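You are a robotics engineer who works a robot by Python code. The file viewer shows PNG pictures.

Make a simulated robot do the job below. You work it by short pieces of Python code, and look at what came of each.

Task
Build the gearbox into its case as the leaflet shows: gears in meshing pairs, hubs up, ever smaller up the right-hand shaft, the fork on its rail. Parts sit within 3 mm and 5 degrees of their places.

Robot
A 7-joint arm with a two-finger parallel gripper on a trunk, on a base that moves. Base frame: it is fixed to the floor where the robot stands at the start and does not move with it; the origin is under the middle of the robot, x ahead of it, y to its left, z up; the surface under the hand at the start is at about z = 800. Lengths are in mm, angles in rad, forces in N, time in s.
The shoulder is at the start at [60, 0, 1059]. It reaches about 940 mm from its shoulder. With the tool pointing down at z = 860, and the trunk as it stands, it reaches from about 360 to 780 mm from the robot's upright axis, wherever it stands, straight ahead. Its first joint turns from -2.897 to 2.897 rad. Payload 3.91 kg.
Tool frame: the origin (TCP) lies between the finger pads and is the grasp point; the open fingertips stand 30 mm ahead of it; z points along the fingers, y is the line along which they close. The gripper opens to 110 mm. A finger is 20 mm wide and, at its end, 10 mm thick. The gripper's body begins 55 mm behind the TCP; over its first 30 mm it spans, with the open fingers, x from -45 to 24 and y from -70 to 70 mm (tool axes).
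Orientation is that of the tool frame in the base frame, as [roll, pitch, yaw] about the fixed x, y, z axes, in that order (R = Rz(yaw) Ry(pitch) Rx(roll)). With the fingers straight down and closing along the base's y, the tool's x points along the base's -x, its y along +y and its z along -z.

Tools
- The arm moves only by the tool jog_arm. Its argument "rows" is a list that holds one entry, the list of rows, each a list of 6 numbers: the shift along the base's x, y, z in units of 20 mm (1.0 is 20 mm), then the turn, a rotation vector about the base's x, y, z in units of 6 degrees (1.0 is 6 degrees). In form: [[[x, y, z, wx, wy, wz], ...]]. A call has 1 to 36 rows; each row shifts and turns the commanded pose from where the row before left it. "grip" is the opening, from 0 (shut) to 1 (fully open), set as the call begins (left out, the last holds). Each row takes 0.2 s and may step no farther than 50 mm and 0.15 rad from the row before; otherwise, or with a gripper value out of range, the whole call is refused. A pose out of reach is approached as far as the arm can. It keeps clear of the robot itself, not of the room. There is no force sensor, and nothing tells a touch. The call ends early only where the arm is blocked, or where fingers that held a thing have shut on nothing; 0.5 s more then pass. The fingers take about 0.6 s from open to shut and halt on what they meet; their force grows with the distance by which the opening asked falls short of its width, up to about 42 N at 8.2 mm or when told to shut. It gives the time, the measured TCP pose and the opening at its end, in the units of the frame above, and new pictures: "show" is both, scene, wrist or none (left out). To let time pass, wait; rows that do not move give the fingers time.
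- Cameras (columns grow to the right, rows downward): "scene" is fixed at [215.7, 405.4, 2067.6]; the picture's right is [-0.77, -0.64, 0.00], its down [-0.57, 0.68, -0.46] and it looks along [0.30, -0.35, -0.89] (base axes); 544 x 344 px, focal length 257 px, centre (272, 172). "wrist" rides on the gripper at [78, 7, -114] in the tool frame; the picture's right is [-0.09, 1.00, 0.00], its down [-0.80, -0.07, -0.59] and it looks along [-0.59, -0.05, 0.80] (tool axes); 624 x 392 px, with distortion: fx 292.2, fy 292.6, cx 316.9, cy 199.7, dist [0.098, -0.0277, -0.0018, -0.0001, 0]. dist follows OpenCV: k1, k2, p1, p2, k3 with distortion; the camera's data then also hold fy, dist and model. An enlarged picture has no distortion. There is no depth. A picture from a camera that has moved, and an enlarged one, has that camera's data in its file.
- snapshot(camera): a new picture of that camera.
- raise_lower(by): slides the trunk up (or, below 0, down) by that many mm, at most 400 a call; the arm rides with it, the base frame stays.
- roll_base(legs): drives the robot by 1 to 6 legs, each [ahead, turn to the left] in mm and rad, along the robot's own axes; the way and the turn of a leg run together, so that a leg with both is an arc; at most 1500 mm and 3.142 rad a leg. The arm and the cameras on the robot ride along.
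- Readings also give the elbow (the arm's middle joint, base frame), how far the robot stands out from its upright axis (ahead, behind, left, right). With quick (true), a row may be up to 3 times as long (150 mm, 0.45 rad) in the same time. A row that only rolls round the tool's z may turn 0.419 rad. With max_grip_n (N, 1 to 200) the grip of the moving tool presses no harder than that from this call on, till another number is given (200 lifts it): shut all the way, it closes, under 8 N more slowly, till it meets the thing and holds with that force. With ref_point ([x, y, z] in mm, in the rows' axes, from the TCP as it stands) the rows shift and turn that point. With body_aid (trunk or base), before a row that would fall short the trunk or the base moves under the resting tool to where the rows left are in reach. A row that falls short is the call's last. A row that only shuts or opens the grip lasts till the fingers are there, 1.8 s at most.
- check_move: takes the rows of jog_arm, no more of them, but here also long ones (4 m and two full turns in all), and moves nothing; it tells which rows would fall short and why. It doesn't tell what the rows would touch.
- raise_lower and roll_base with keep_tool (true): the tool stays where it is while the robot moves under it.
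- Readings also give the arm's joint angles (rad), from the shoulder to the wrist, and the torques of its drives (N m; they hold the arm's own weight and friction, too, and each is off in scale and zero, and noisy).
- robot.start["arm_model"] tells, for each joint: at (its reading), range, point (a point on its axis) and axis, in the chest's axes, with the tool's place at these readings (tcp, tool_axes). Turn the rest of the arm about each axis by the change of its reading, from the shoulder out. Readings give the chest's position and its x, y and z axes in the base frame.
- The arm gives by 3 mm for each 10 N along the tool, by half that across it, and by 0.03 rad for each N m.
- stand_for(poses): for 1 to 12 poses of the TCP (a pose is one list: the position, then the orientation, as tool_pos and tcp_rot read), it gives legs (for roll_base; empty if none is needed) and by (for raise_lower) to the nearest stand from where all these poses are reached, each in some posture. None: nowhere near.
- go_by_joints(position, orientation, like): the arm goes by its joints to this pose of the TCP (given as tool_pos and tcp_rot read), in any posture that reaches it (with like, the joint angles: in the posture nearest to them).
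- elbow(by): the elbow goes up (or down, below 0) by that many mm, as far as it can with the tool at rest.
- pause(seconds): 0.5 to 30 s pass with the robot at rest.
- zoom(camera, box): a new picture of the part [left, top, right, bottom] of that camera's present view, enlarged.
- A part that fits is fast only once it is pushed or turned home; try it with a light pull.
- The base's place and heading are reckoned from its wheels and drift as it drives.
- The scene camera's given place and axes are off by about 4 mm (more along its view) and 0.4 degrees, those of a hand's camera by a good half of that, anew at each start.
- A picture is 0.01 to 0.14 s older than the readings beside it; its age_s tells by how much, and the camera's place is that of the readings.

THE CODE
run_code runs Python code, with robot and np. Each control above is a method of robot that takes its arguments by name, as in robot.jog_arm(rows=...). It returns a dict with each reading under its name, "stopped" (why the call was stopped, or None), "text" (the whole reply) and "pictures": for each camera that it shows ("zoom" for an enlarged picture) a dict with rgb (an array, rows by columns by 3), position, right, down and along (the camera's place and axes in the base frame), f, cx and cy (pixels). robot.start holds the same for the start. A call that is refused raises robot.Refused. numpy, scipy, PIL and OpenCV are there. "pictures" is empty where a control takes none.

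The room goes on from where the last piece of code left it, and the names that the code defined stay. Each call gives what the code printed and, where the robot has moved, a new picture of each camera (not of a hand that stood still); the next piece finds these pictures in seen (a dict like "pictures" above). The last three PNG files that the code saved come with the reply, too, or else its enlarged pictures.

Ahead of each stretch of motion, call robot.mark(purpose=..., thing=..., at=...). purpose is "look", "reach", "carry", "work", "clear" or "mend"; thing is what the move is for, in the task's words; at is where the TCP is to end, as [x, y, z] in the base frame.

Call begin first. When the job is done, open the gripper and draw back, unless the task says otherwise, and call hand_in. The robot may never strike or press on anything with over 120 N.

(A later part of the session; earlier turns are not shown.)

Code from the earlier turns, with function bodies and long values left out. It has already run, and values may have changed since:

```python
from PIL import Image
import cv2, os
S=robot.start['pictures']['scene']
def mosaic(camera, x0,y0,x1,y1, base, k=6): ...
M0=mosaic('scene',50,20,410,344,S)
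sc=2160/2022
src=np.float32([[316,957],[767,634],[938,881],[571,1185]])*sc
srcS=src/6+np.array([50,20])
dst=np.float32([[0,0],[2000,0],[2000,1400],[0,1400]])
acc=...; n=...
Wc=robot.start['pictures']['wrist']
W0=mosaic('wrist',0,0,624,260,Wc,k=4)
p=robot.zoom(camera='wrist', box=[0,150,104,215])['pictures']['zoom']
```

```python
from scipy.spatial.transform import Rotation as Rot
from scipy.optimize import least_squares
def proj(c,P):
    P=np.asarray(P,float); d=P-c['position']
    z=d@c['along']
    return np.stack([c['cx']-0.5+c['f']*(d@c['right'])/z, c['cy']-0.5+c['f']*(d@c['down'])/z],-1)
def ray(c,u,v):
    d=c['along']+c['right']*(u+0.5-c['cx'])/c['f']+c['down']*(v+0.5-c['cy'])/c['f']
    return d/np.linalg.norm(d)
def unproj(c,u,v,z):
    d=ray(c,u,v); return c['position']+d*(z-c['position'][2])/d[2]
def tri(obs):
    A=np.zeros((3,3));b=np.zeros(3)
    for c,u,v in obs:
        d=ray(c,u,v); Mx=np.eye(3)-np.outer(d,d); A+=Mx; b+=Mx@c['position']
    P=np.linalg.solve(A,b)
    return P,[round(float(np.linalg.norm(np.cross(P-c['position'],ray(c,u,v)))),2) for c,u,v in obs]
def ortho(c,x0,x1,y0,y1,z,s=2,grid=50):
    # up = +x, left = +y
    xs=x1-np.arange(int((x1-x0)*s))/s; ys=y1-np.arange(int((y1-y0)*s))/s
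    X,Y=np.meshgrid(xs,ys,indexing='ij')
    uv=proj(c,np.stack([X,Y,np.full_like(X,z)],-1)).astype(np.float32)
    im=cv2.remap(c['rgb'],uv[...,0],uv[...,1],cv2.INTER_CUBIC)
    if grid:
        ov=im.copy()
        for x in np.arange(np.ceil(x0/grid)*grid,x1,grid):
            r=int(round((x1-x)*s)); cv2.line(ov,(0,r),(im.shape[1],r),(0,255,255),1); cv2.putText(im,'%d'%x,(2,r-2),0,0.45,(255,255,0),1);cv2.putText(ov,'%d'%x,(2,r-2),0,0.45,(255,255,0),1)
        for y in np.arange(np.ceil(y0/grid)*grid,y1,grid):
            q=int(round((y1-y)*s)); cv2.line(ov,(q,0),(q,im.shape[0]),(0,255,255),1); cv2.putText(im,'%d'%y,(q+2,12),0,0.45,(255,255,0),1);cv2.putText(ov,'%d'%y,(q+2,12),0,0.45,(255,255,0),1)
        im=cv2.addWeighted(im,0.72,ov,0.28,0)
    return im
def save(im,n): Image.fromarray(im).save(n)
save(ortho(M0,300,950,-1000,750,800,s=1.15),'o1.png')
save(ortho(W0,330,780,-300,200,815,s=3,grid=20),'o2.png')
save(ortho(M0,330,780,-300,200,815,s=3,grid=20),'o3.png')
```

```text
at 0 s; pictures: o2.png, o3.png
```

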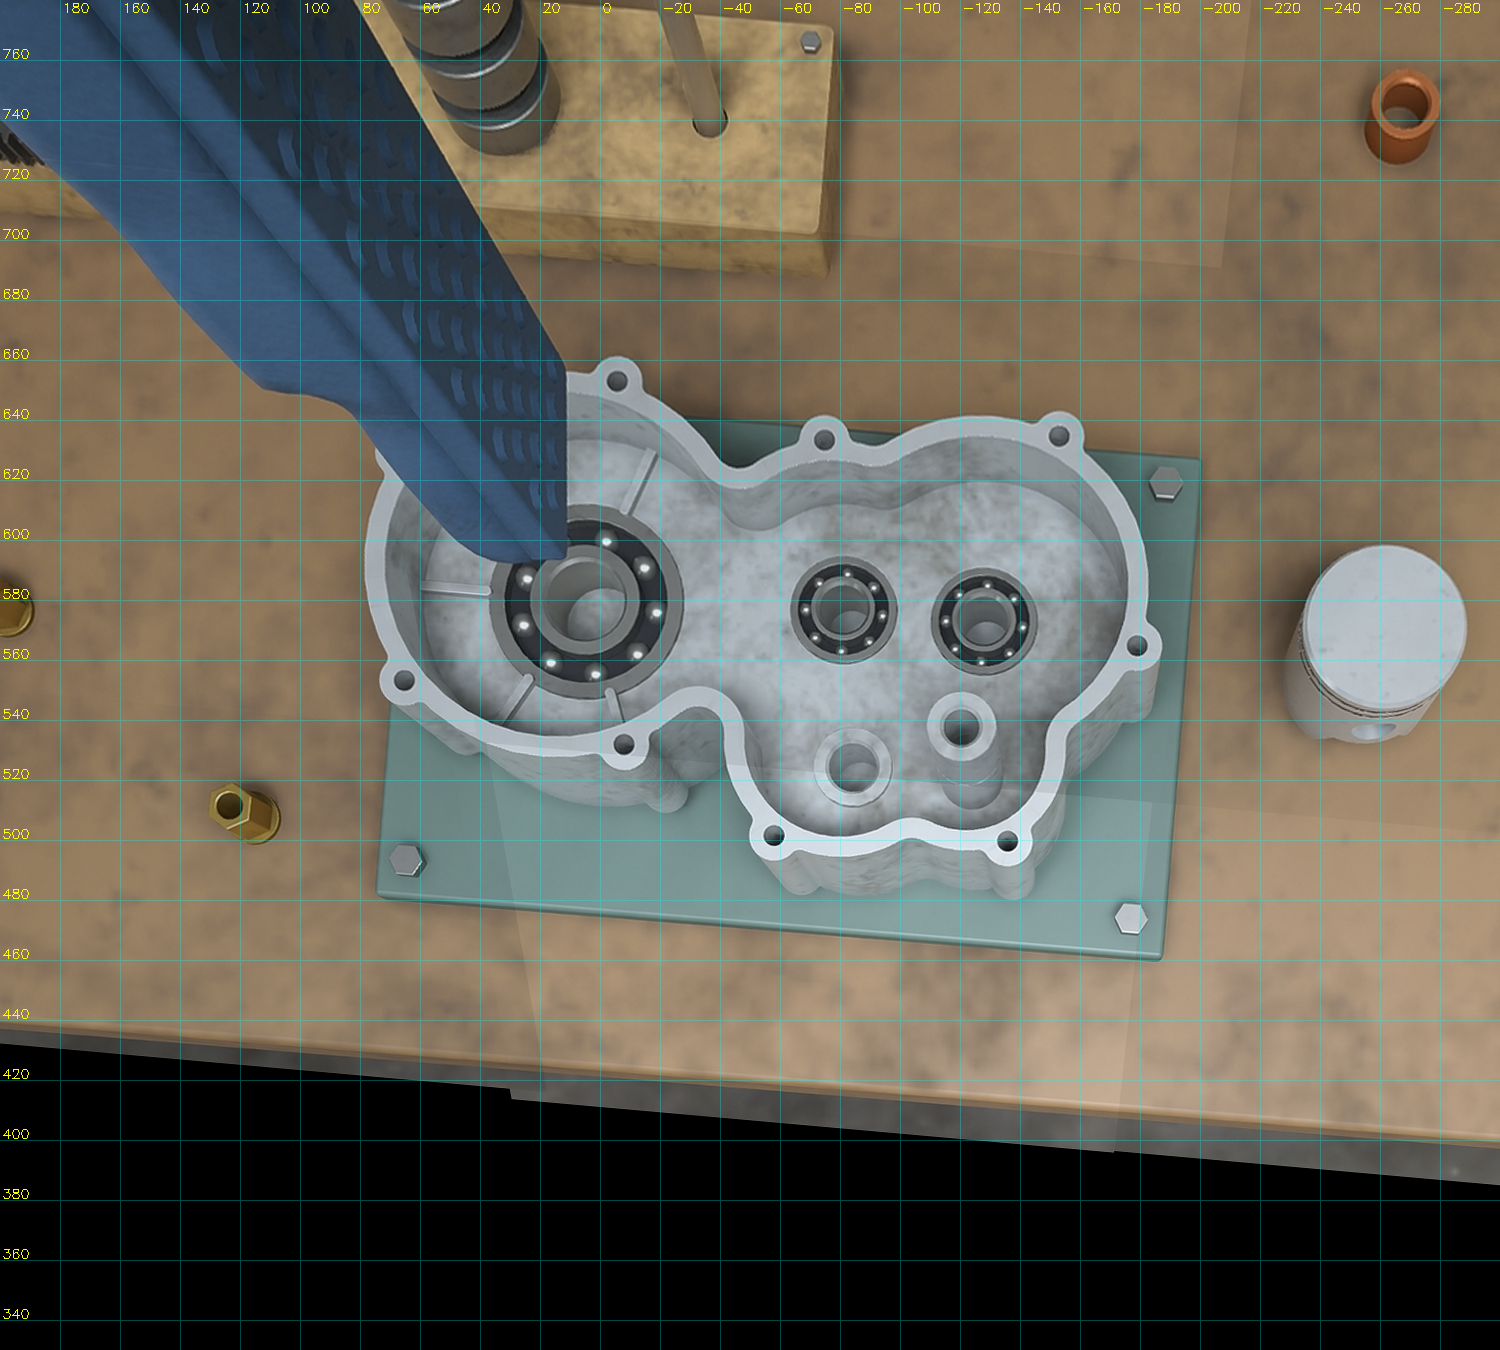

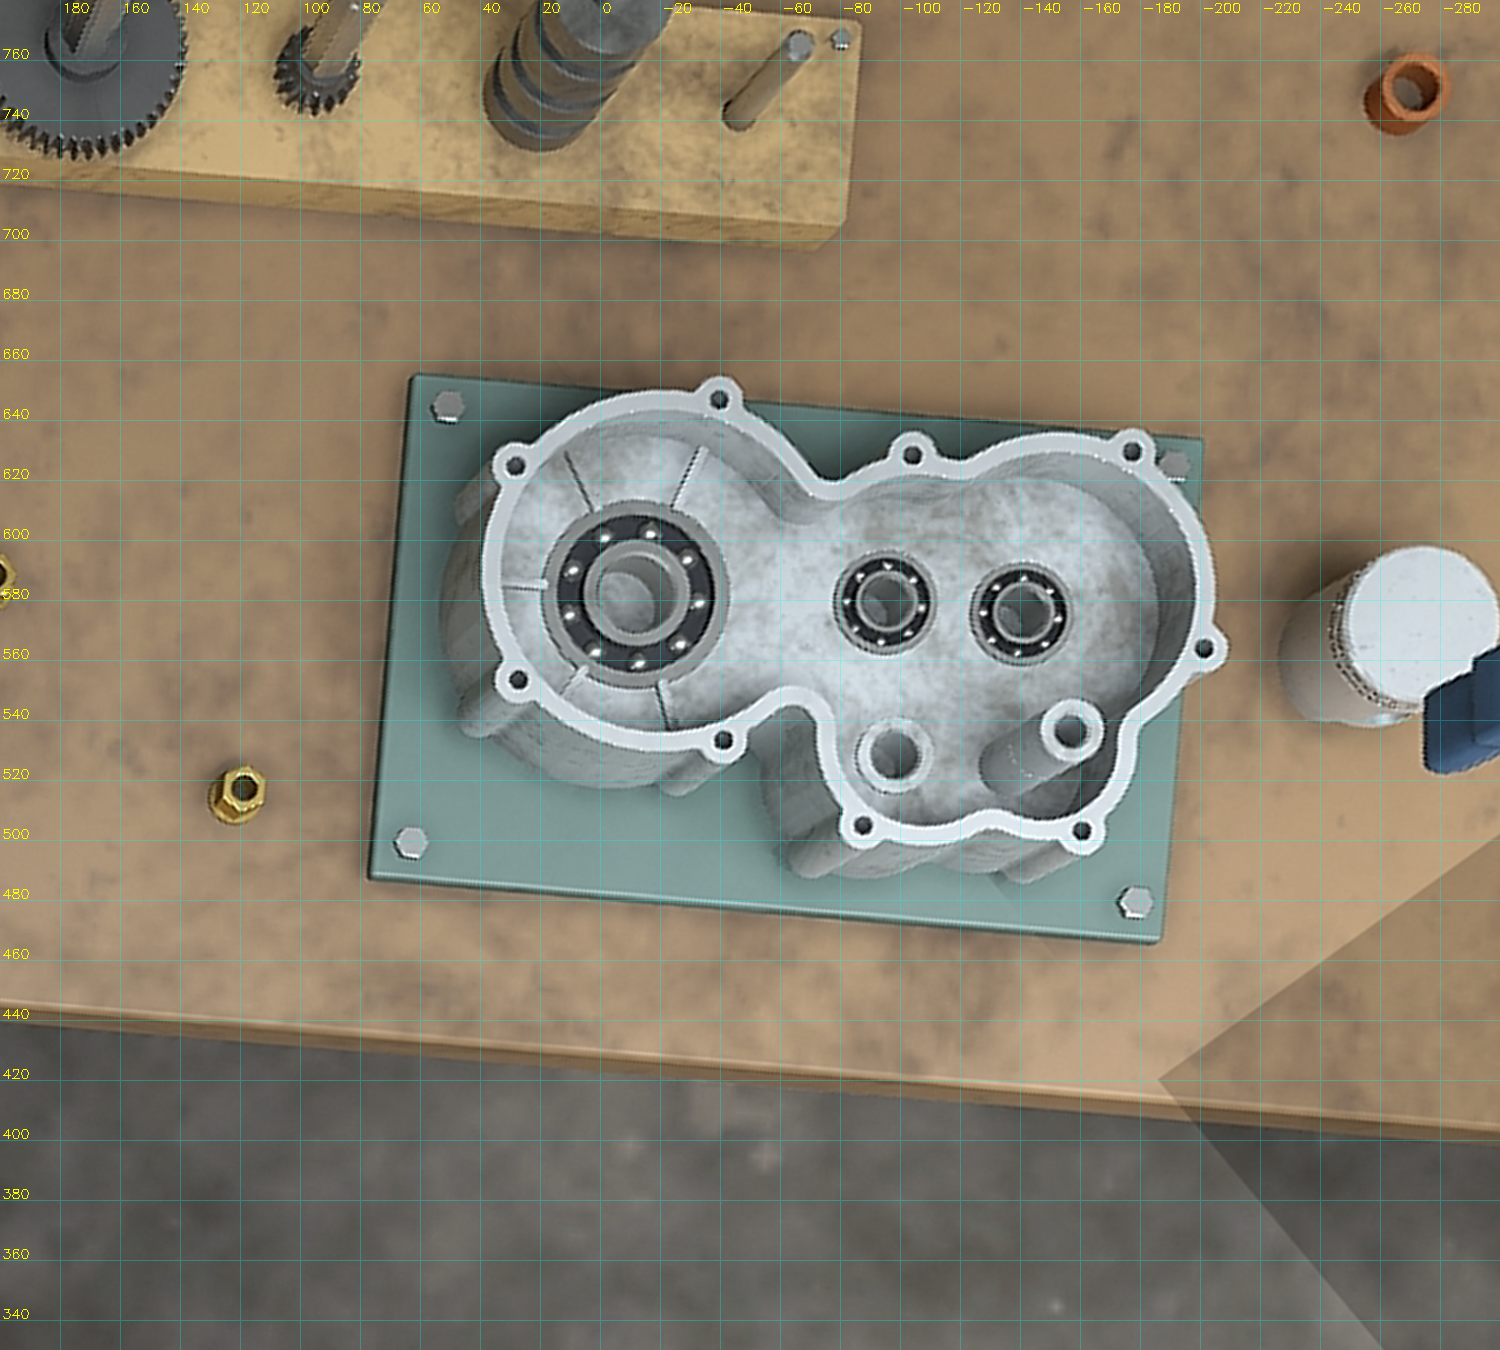

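View /workdir/runs/start0/o1.png

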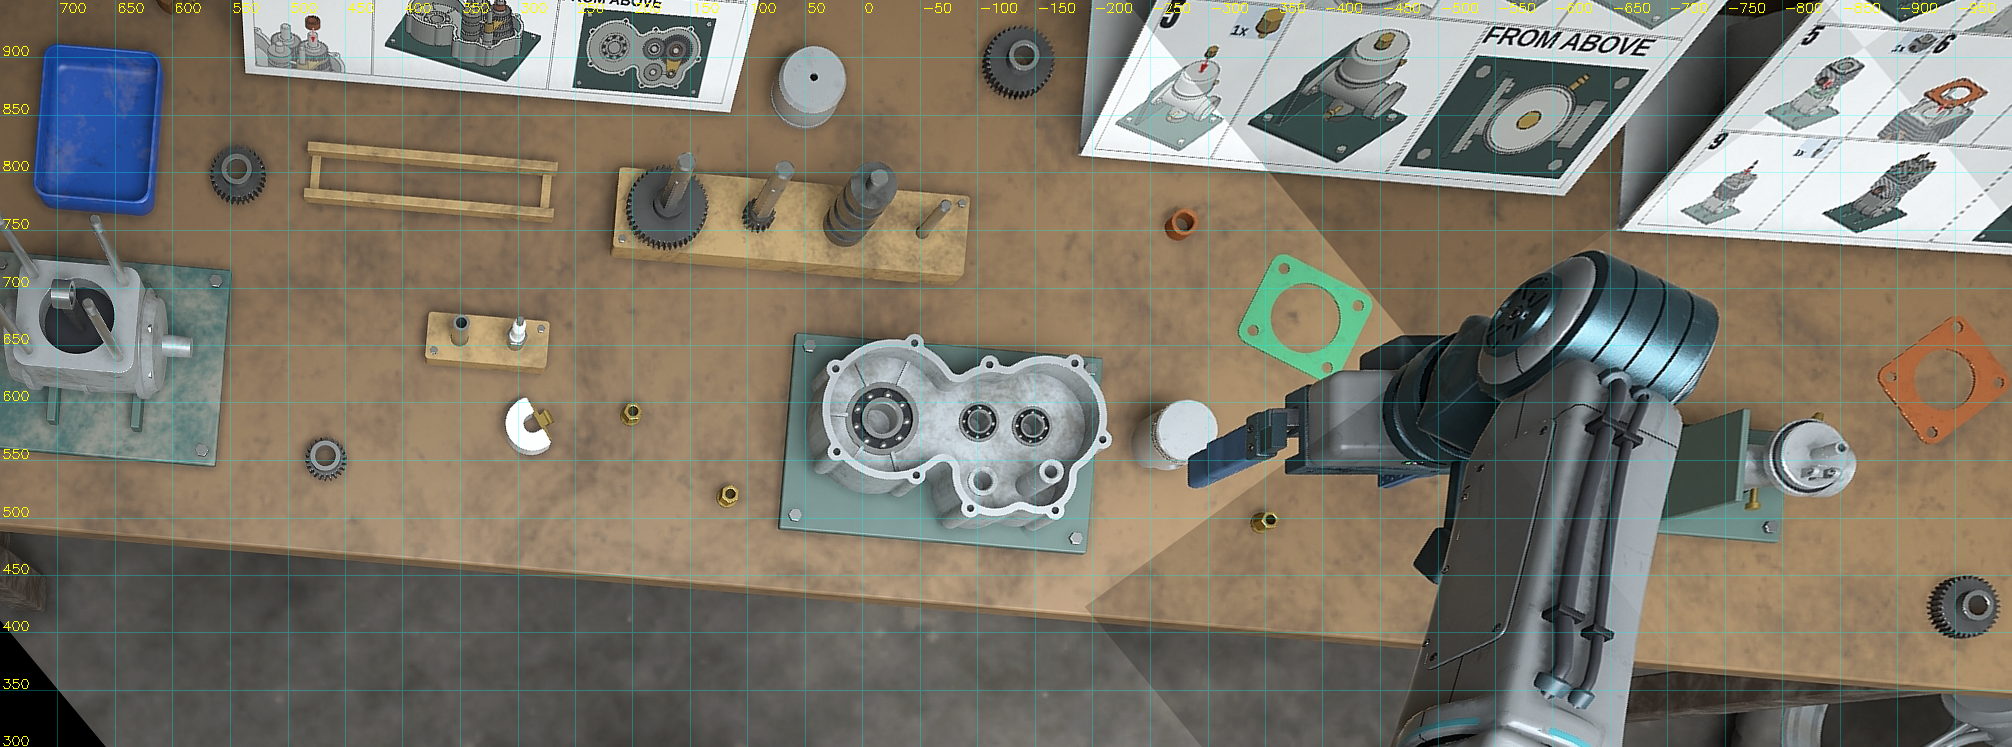

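```python
def zoomat(camera,P,base,k=6):
    W,H=(544,344) if camera=='scene' else (624,392)
    d=np.asarray(P,float)-base['position']; z=d@base['along']; x=d@base['right']/z; y=d@base['down']/z
    if 'dist' in base:
        k1,k2,p1,p2,_=base['dist']; r2=x*x+y*y; g=1+k1*r2+k2*r2*r2
        x,y=x*g+2*p1*x*y+p2*(r2+2*x*x), y*g+p1*(r2+2*y*y)+2*p2*x*y
    u=base['cx']+base['f']*x; v=base['cy']+base.get('fy',base['f'])*y
    bw,bh=W/k,H/k
    l=float(np.clip(u-bw/2,0,W-bw)); t=float(np.clip(v-bh/2,0,H-bh))
    return robot.zoom(camera=camera,box=[l,t,l+bw,t+bh])['pictures']['zoom']
pts={}
for n,(u,v) in dict(gA=(1005,657),gB=(1080,693),gC=(628,1257),gD=(890,1378),gE=(1865,457),fork=(1808,345),sp=(1270,680)).items():
    pts[n]=unproj(M0,u*sc,v*sc,808); print(n,pts[n].round(1))
pts['gF']=unproj(W0,220,720,808); print(pts['gF'])
tiles=[]
for n,P in pts.items():
    c=zoomat('scene',P,S) if n!='gF' else zoomat('wrist',P,Wc)
    t=ortho(c,round(P[0])-45,round(P[0])+45,round(P[1])-45,round(P[1])+45,810,s=5,grid=10); cv2.putText(t,n,(380,440),0,0.8,(255,255,255),2); tiles.append(t)
save(np.vstack([np.hstack(tiles[:4]),np.hstack(tiles[4:])]),'parts.png')
c=zoomat('scene',[745,70,850],S); save(cv2.resize(c['rgb'],None,fx=3,fy=3,interpolation=cv2.INTER_CUBIC),'rack.png'); Srack=c
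```

```text
gA [ 984.4 -114.3  808. ]
gB [ 892.2 -131.8  808. ]
gC [793.9 542.9 808. ]
gD [549.2 466.8 808. ]
gE [ 421.6 -949.4  808. ]
fork [  561.5 -1064.5   808. ]
sp [ 750.2 -272.   808. ]
[ 628.6481314  -683.07083182  808.        ]
at 0 s; pictures: parts.png, rack.png
```

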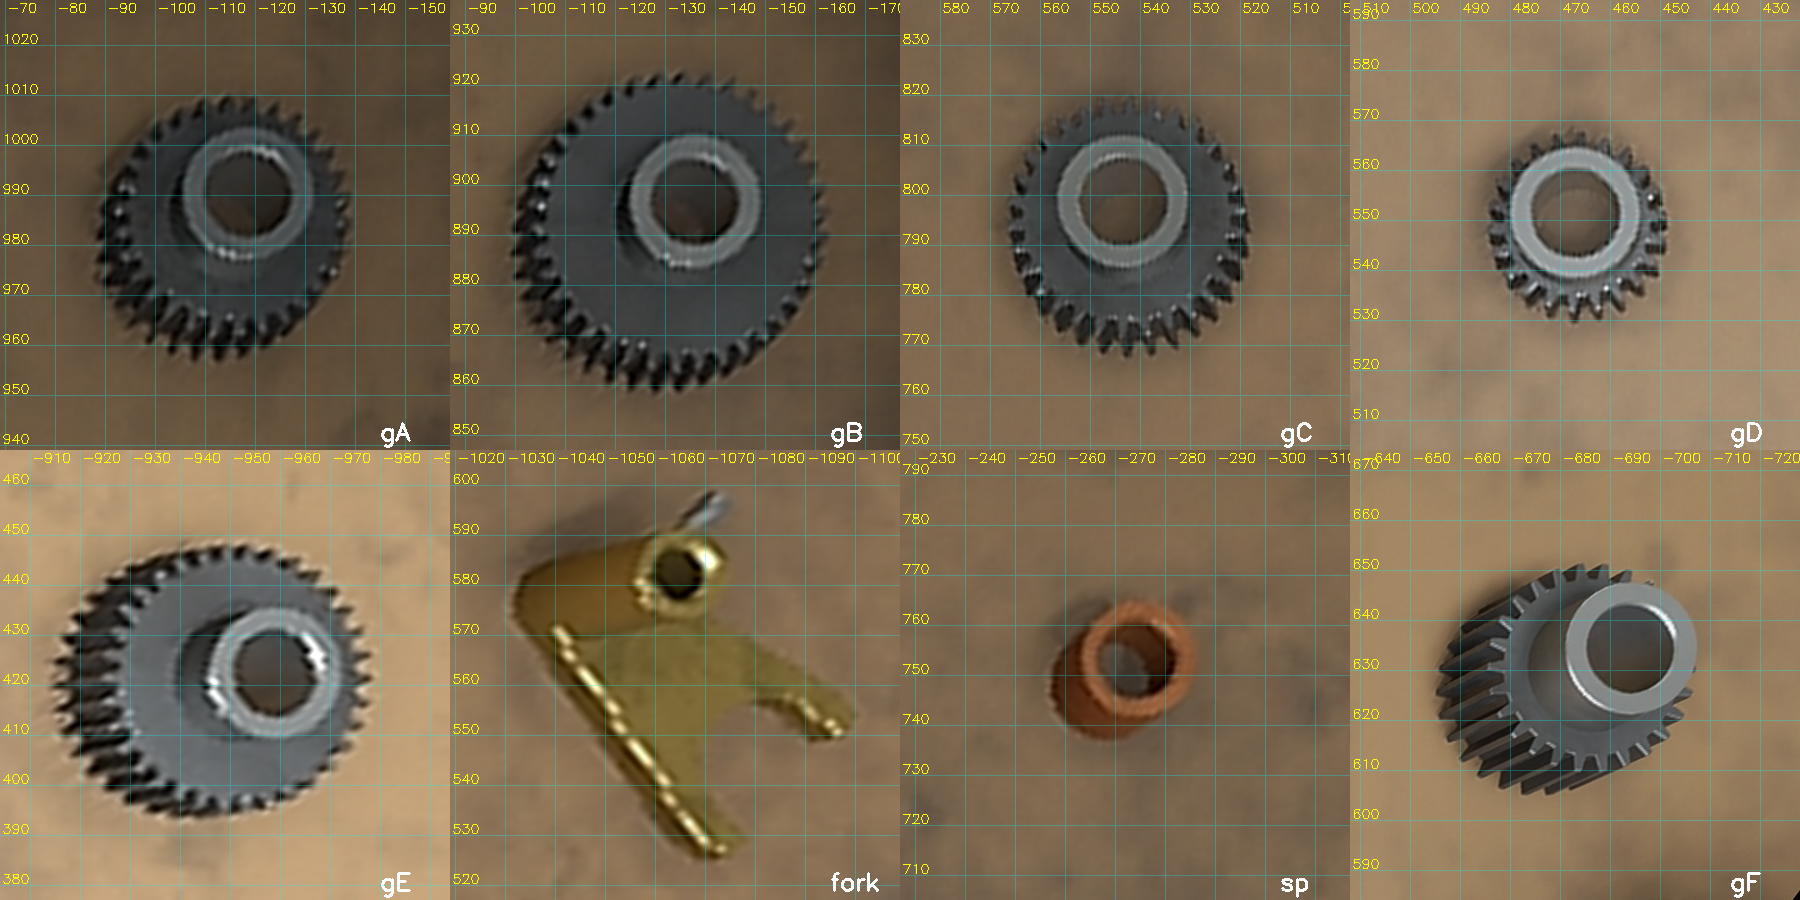

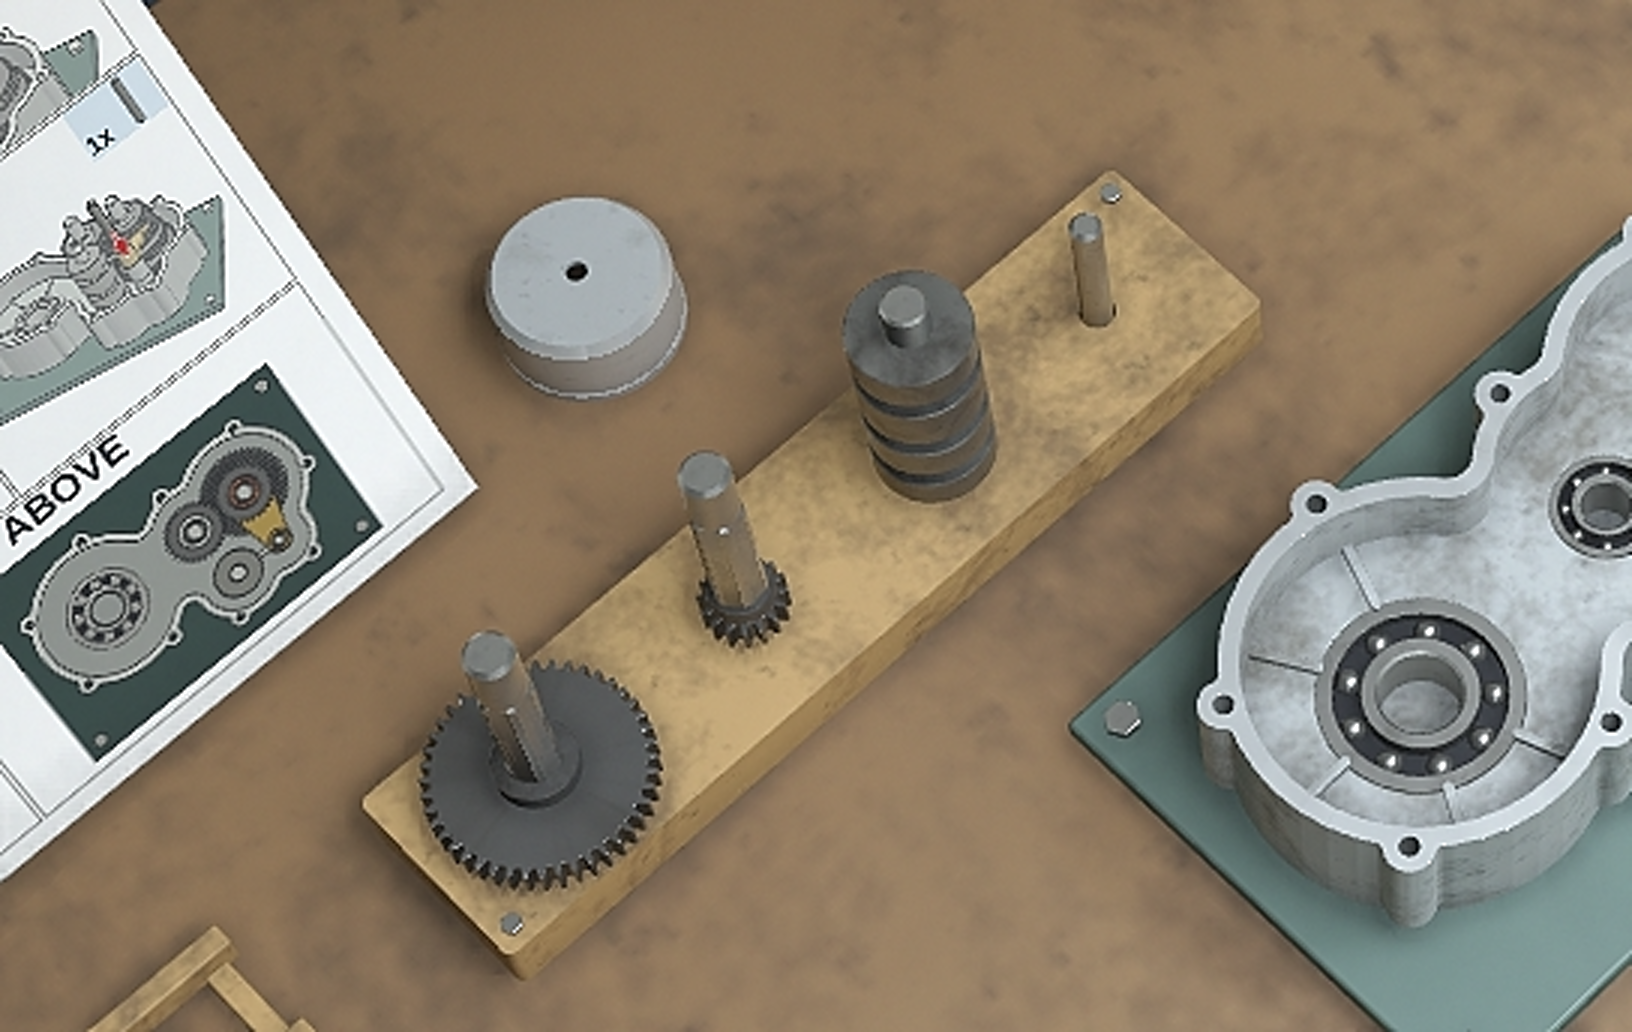

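```python
M1=mosaic('scene',0,0,544,344,S,k=3)
save(M1['rgb'],'full.png')
for n,P in pts.items():
    r=robot.stand_for(poses=[[float(P[0]),float(P[1]),832,-np.pi,0,np.pi],[570,-110,880,-np.pi,0,np.pi],[570,-110,980,-np.pi,0,np.pi]])
    print(n,r['text'])
```

```text
gA legs: [[0.0, 0.464], [503.1, 0.0], [0.0, -0.464]]
by: 100.0
gB legs: [[0.0, 0.244], [309.2, 0.0], [0.0, -0.244]]
by: 100.0
gC legs: [[0.0, 0.927], [375.0, 0.0], [0.0, -0.927]]
by: 0.0
gD legs: [[0.0, 0.785], [106.1, 0.0], [0.0, -0.785]]
by: 0.0
gE legs: [[0.0, -1.405], [456.2, 0.0], [0.0, 1.405]]
by: 0.0
fork legs: [[0.0, -1.052], [604.7, 0.0], [0.0, 1.052]]
by: 100.0
sp legs: [[0.0, -0.464], [167.7, 0.0], [0.0, 0.464]]
by: 0.0
gF legs: [[0.0, -1.107], [335.4, 0.0], [0.0, 1.107]]
by: 0.0
at 0 s; pictures: scene, wrist, full.png
```

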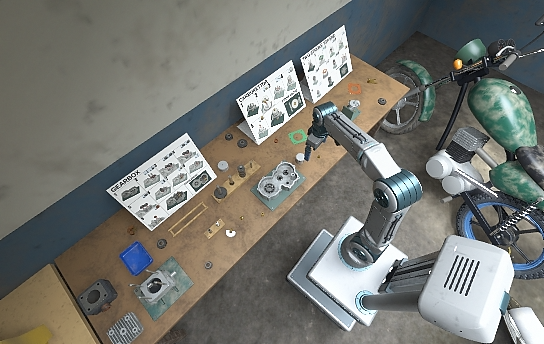

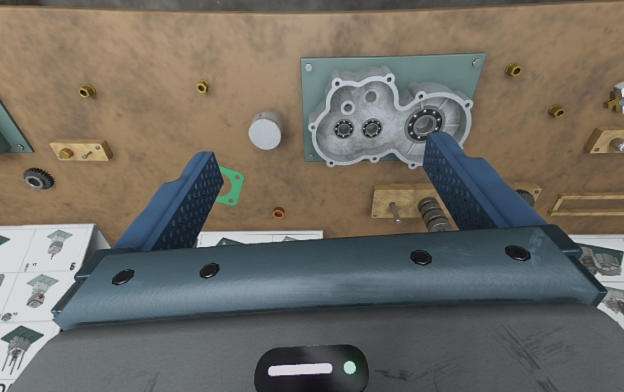

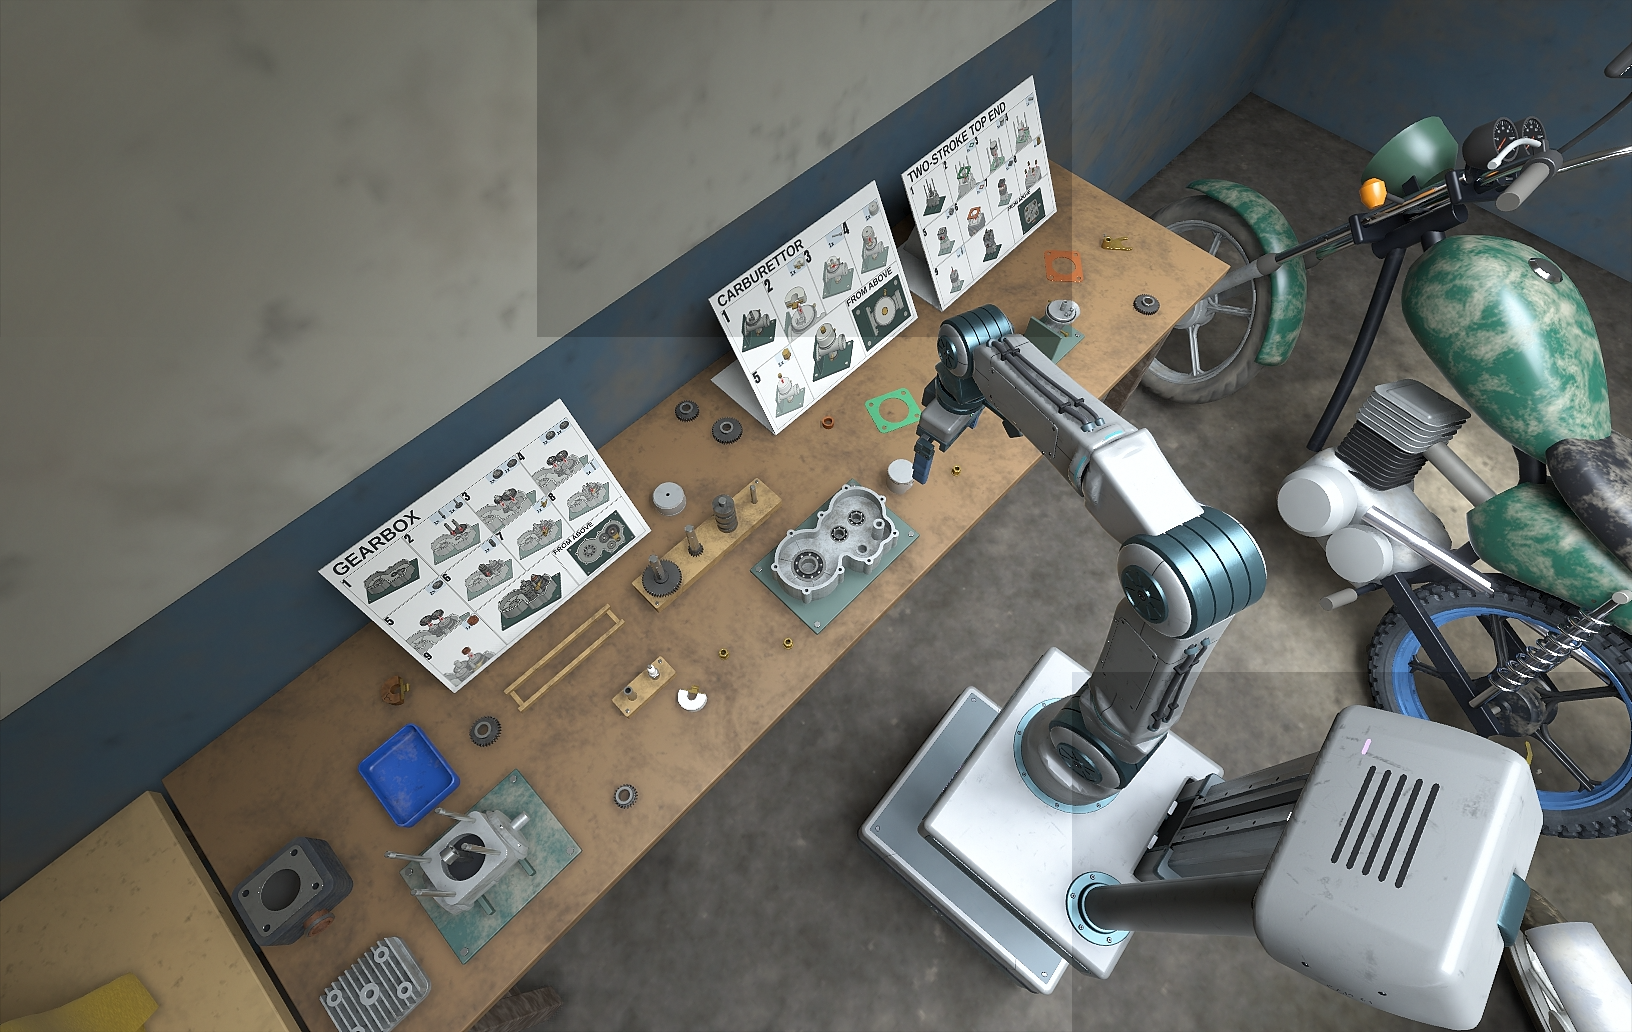

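```python
for n,(u,v),z in [('plat FL',(922,826),900),('plat FR',(1055,648),900),('plat RL',(1105,975),900),('plat RR',(1222,772),900),('pole',(1100,908),900),
  ('base FL',(860,830),280),('base FR',(968,685),280),('base RL',(1047,992),280),('base FL',(860,830),200),('base FR',(968,685),200),('base RL',(1047,992),200),
  ('bench corner',(1230,266),800),('bench far corner',(165,780),800),('leg L foot',(560,995),0),('leg L foot',(560,1010),0),('leg R',(1125,400),400),('leg R',(1125,400),300),('front wheel',(1185,400),0),('rear wheel',(1480,800),0),('engine',(1305,505),400),('peg',(1328,603),300),('handle',(1505,205),1050),('head',(1400,850),1600),('head',(1400,850),1700),
  ('leaf2 BL',(776,433),800),('leaf2 back',(711,379),800),('leaf2 BR',(917,317),800),('leaf3 BL',(941,310),800),('leaf1 BL',(456,692),800),('leaf1 BR',(650,531),800)]:
    print(n,unproj(M1,u,v,z).round(0))
for z in (1000,1050,1080,1100): print(z,'leaf2 TL',unproj(M1,709,298,z).round(0),'TR',unproj(M1,875,181,z).round(0),'leaf1 TL',unproj(M1,319,571,z).round(0),'TR',unproj(M1,560,399,z).round(0))
print(seen['wrist']['position'],seen['wrist']['along'])
```

```text
plat FL [174. 221. 900.]
plat FR [ 168. -123.  900.]
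plat RL [-117.  214.  900.]
plat RR [-118. -118.  900.]
pole [-72. 150. 900.]
base FL [249. 216. 280.]
base FR [ 251. -195.  280.]
base RL [-220.  212.  280.]
base FL [251. 207. 200.]
base FR [ 253. -222.  200.]
base RL [-239.  203.  200.]
bench corner [  333. -1178.   800.]
bench far corner [1124.  916.  800.]
leg L foot [563. 901.   0.]
leg L foot [541. 920.   0.]
leg R [  367. -1053.   400.]
leg R [  376. -1140.   300.]
front wheel [  252. -1529.     0.]
rear wheel [-909. -880.    0.]
engine [ -131. -1057.   400.]
peg [-308. -921.  300.]
handle [  -18. -1344.  1050.]
head [ -13.  170. 1600.]
head [  36.  221. 1700.]
leaf2 BL [ 817. -192.  800.]
leaf2 back [1006. -206.  800.]
leaf2 BR [ 781. -610.  800.]
leaf3 BL [ 753. -659.  800.]
leaf1 BL [885. 534. 800.]
leaf1 BR [853. 118. 800.]
1000 leaf2 TL [1012. -241. 1000.] TR [ 970. -684. 1000.] leaf1 TL [1086.  531. 1000.] TR [1049.   86. 1000.]
1050 leaf2 TL [ 974. -211. 1050.] TR [ 935. -633. 1050.] leaf1 TL [1046.  525. 1050.] TR [1010.  101. 1050.]
1080 leaf2 TL [ 952. -193. 1080.] TR [ 914. -602. 1080.] leaf1 TL [1021.  521. 1080.] TR [ 986.  110. 1080.]
1100 leaf2 TL [ 937. -181. 1100.] TR [ 900. -582. 1100.] leaf1 TL [1005.  519. 1100.] TR [ 971.  115. 1100.]
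[ 370.8 -156.1 1282.7] [ 0.5921 -0.0512 -0.8043]
at 0 s; pictures: none, as the robot has not moved
```

```python
import time
t=time.time(); V={}; V['w0']=mosaic('wrist',150,30,600,250,Wc,k=6); print(time.time()-t)
RD={'w0':robot.start}
from scipy.ndimage import map_coordinates, gaussian_filter1d
def gray(c):
    if 'g' not in c: c['g']=c['rgb'].astype(np.float32).mean(-1)
    return c['g']
def circ(c,C,r,pol=0,w=1.0,ang=(0,360),n=180,it=3,fixr=False,chan=None):
    """fit a level circle in the plane z=C[2]; pol=+1: brighter outside"""
    C=np.array(C,float); g=gray(c) if chan is None else chan
    angs=[ang] if np.isscalar(ang[0]) else ang
    a=np.radians(np.concatenate([np.arange(a0,a1,360/n) for a0,a1 in angs])); D=np.stack([np.cos(a),np.sin(a),0*a],-1)
    for i in range(it):
        px=np.linalg.norm(C-c['position'])/c['f']
        rs=np.arange(r-w-3*px,r+w+3*px,px/4)
        uv=proj(c,C+D[:,None,:]*rs[None,:,None])
        pr=map_coordinates(g,[uv[...,1],uv[...,0]],order=1)
        gr=gaussian_filter1d(pr,3,axis=1,order=1); gr=np.abs(gr) if pol==0 else gr*pol
        gr[:,np.abs(rs-r)>w]=-1e9
        k=gr.argmax(1); st=gr.max(1); E=C+D*rs[k][:,None]
        ok=st>0.25*np.median(st)
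        f=lambda p:(np.hypot(E[ok,0]-p[0],E[ok,1]-p[1])-(r if fixr else p[2]))
        s=least_squares(f,[C[0],C[1],r],loss='cauchy',f_scale=max(px*0.5,w/6))
        C[:2]=s.x[:2]; r=r if fixr else s.x[2]; w=max(w*0.5,1.2*px)
    res=np.abs(s.fun)
    return dict(C=C,r=float(r),med=float(np.median(res)),inl=float((res<0.7*px).mean()),E=E[ok])
def showfit(c,fits,half=25,s=12,z=None,grid=0):
    C=fits[0]['C']; z=C[2] if z is None else z
    x1,y1=C[0]+half,C[1]+half
    im=ortho(c,x1-2*half,x1+1e-6,y1-2*half,y1+1e-6,z,s=s,grid=grid)
    for f in fits:
        for a in np.radians(np.arange(0,360,6)):
            P=f['C']+f['r']*np.array([np.cos(a),np.sin(a),0]); d=P-c['position']; P=c['position']+d*(z-c['position'][2])/d[2]
            cv2.circle(im,(int(round((y1-P[1])*s)),int(round((x1-P[0])*s))),1,(255,0,0),-1)
    return im
def pf(n,f): print(n,f['C'].round(2),'d=%.2f med=%.3f inl=%.2f'%(2*f['r'],f['med'],f['inl']))
V['s0']=zoomat('scene',[560,-70,830],S)
def o2(u,v): return [780-v/3,200-u/3,815]
featW=dict(bL=((844,609),14.8,1),bR=((984,621),14.8,1),h1=((774,835),3.4,1),h2=((1007,841),3.4,1),h3=((1137,645),3.4,1),h4=((1059,435),3.4,1),h5=((824,440),3.4,1),h6=((617,381),3.4,1),h8=((404,680),3.4,1),h9=((624,744),3.4,1),boss=((961,727),6,1),dr=((853,767),8.3,1),big=((586,600),27.3,1))
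featS=dict(bL=((887,601),14.8,1),bR=((1022,612),14.8,1),h1=((863,825),3.2,1),h2=((1082,831),3.2,1),h3=((1204,648),3.2,1),h4=((1132,451),3.2,1),h5=((913,455),3.2,1),h6=((719,399),3.2,1),h8=((518,680),3.2,1),h9=((724,740),3.2,1),boss=((1072,731),5.6,1),dr=((895,756),8.3,1),big=((636,593),26.8,1))
OBS={}
for n in featW:
    a=circ(V['w0'],o2(*featW[n][0]),featW[n][1],1,w=1); b=circ(V['s0'],o2(*featS[n][0]),featS[n][1],1,w=1.2)
    P,e=tri([(V['w0'],*proj(V['w0'],a['C'])),(V['s0'],*proj(V['s0'],b['C']))])
    OBS[('w0',n)]=a;OBS[('s0',n)]=b
    print(n,P.round(1),e,'d %.2f %.2f'%(2*a['r']*(1282.7-P[2])/(1282.7-815),2*b['r']*(2067.6-P[2])/(2067.6-815)),round(a['inl'],2),round(b['inl'],2))
save(ortho(V['w0'],490,610,-160,-50,828,s=10,grid=10),'a.png')
```

```text
14.91506314277649
bL [570.1 -85.2 837.2] [2.88, 2.88] d 28.80 28.87 1.0 1.0
bR [ 566.6 -129.9  836.8] [2.8, 2.8] d 28.81 28.87 0.99 1.0
h1 [491.1 -68.1 863.3] [2.85, 2.85] d 6.26 5.97 1.0 1.0
h2 [ 489.3 -138.   863.3] [2.69, 2.69] d 6.25 5.94 1.0 1.0
h3 [ 548.4 -177.5  861.4] [2.7, 2.7] d 6.26 6.02 1.0 1.0
h4 [ 611.9 -154.3  860.6] [2.7, 2.7] d 6.30 6.04 0.99 1.0
h5 [610.3 -83.6 861.6] [2.79, 2.79] d 6.27 6.02 1.0 1.0
h6 [627.8 -21.4 862.2] [2.87, 2.87] d 6.25 6.01 0.98 1.0
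h8 [537.6  42.5 863. ] [2.93, 2.93] d 6.27 6.02 1.0 1.0
h9 [518.4 -23.2 863. ] [2.83, 2.83] d 6.25 5.97 1.0 1.0
boss [ 516.6 -125.9  881.9] [2.64, 2.64] d 10.24 10.60 1.0 1.0
dr [519.9 -88.3 837.3] [2.75, 2.75] d 15.91 15.63 0.69 1.0
big [572.7  -3.3 837.6] [2.97, 2.97] d 51.56 51.78 0.99 1.0
at 0 s; pictures: a.png
```

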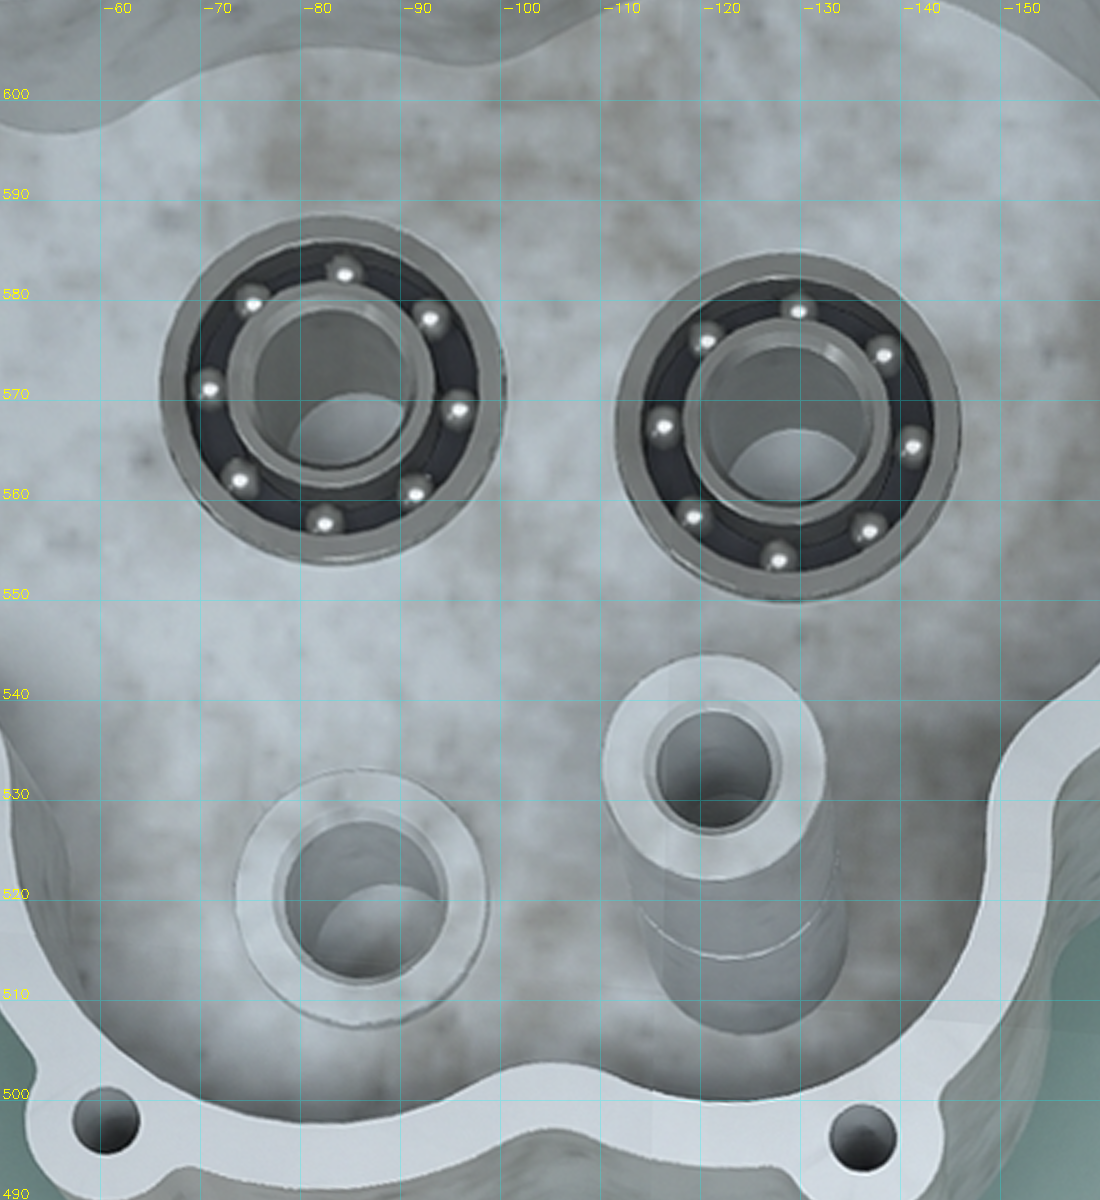

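```python
def triO(a,b): return tri([(W0,*proj(W0,o2(*a))),(M0,*proj(M0,o2(*b)))])
print('rail hole',triO((710,120),(738,116)),'\nbolt',triO((811,40),(842,37)),'\nspacer top',triO((1406,103),(1416,87)),'\nspacer bot',triO((1397,131),(1396,103)),'\nplate bolt',triO((1131,918),(1136,902)))
def vertical(c,base_uv,zb,top_uv):
    B=unproj(c,*base_uv,zb)
    s=least_squares(lambda z:proj(c,[B[0],B[1],z[0]])-np.array(top_uv),[900]); return B.round(1),s.x.round(1),s.fun.round(1)
q=lambda u,v:((u-1)/3,(v-1)/3)
print('rail',vertical(Srack,q(1098,312),827,q(1085,227)))
print('drum',vertical(Srack,q(935,445),827,q(902,305)))
print('sh1',vertical(Srack,q(743,596),838,q(706,475)))
print('sh2',vertical(Srack,q(540,770),838,q(490,655)))
# finger geometry in the wrist view
W1=mosaic('wrist',60,100,600,300,Wc,k=3); save(W1['rgb'],'a.png')
```

```text
rail hole (array([734.22105416, -40.39545308, 825.9957829 ]), [2.61, 2.61]) 
bolt (array([759.51955327, -73.84368844, 827.30022633]), [2.93, 2.93]) 
spacer top (array([ 750.45593848, -271.34123111,  811.93609825]), [2.43, 2.43]) 
spacer bot (array([ 750.0141549 , -270.93593788,  800.40139102]), [2.36, 2.36]) 
plate bolt (array([ 476.05652043, -176.97927829,  817.89822759]), [2.62, 2.62])
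rail (array([736.5, -41.9, 827. ]), array([879.5]), array([ 0.2, -0. ]))
drum (array([743.6,  23.5, 827. ]), array([914.9]), array([ 0.5, -0.1]))
sh1 (array([748.2,  99.4, 838. ]), array([916.8]), array([-0.8,  0.2]))
sh2 (array([754.5, 176.8, 838. ]), array([917.6]), array([-0.6,  0.3]))
at 0 s; pictures: a.png
```

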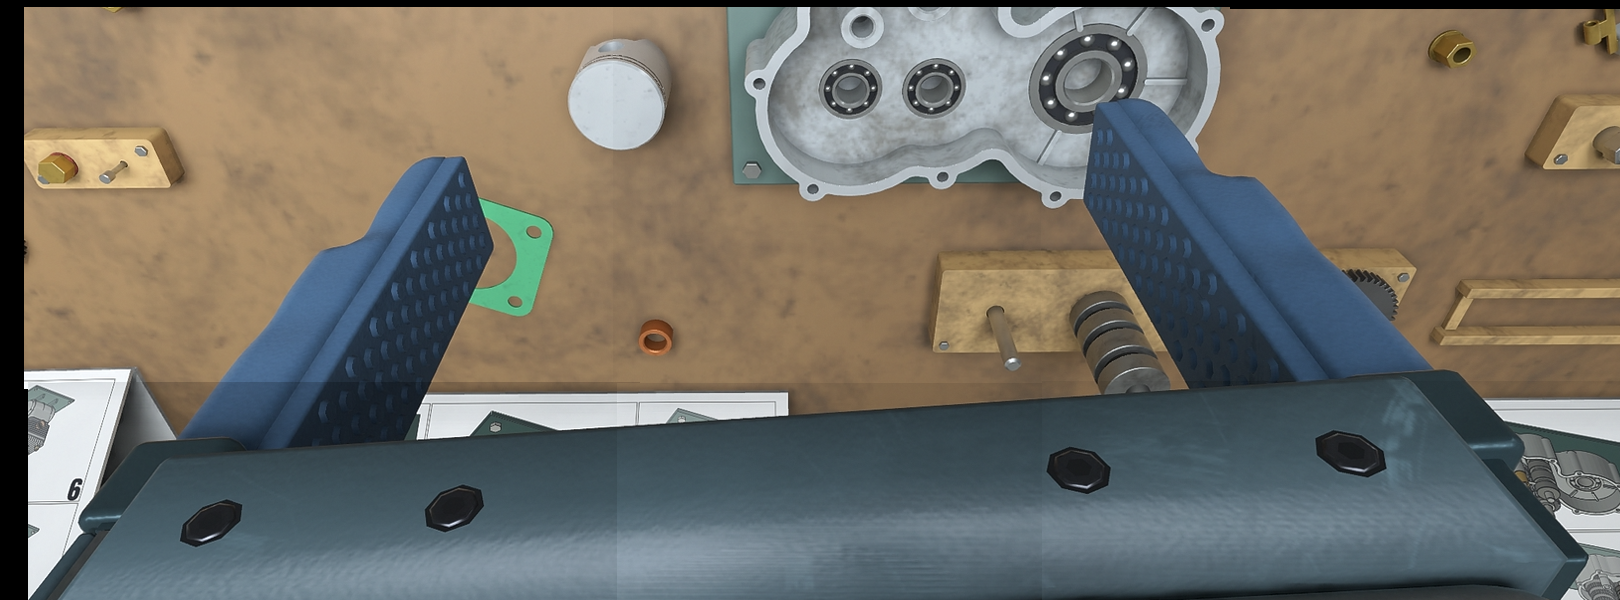

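```python
def Rtool(r): return Rot.from_euler('xyz',r['tcp_rot']).as_matrix()
def Rcam(c): 
    Mx=np.stack([c['right'],c['down'],c['along']],1); u,_,vt=np.linalg.svd(Mx); return u@vt
Rt=Rtool(robot.start); print(Rt.T@(Wc['position']-np.array(robot.start['tool_pos'])), (Rt.T@Rcam(Wc)).T)
RHE=Rt.T@Rcam(Wc); PHE=np.array([78,7,-114.])
def withpose(c,p,R):
    gray(c); d=dict(c); d.update(position=np.array(p,float),right=R[:,0],down=R[:,1],along=R[:,2]); return d
T=withpose(V['w0'],PHE,RHE)
def planeview(c,O,ax,ay,nx,ny,s=10,grid=5,lab=(0,0)):
    O=np.array(O,float);ax=np.array(ax,float);ay=np.array(ay,float)
    A,B=np.meshgrid(np.arange(nx[0],nx[1],1/s),np.arange(ny[0],ny[1],1/s))
    uv=proj(c,O+A[...,None]*ax+B[...,None]*ay).astype(np.float32)
    im=cv2.remap(c['rgb'],uv[...,0],uv[...,1],cv2.INTER_CUBIC)
    if grid:
        ov=im.copy()
        for a in np.arange(np.ceil(nx[0]/grid)*grid,nx[1],grid):
            q=int(round((a-nx[0])*s)); cv2.line(ov,(q,0),(q,im.shape[0]),(0,255,255),1)
            for I in (im,ov): cv2.putText(I,'%d'%a,(q+2,12),0,0.45,(255,255,0),1)
        for b in np.arange(np.ceil(ny[0]/grid)*grid,ny[1],grid):
            q=int(round((b-ny[0])*s)); cv2.line(ov,(0,q),(im.shape[1],q),(0,255,255),1)
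            for I in (im,ov): cv2.putText(I,'%d'%b,(2,q-2),0,0.45,(255,255,0),1)
        im=cv2.addWeighted(im,0.75,ov,0.25,0)
    return im
a=planeview(T,[0,55,0],[1,0,0],[0,0,1],(-20,20),(-30,40)); b=planeview(T,[0,-55,0],[1,0,0],[0,0,1],(-20,20),(-30,40)); c=planeview(T,[10,0,0],[0,1,0],[0,0,1],(45,85),(-30,40))
save(np.hstack([a,b,c]),'a.png')
```

```text
[  76.61248481    7.71031037 -114.2045896 ] [[-0.08677015  0.99622575 -0.00227998]
 [-0.80112998 -0.07113753 -0.5942476 ]
 [-0.59216696 -0.0497364   0.80427892]]
at 0 s; pictures: a.png
```

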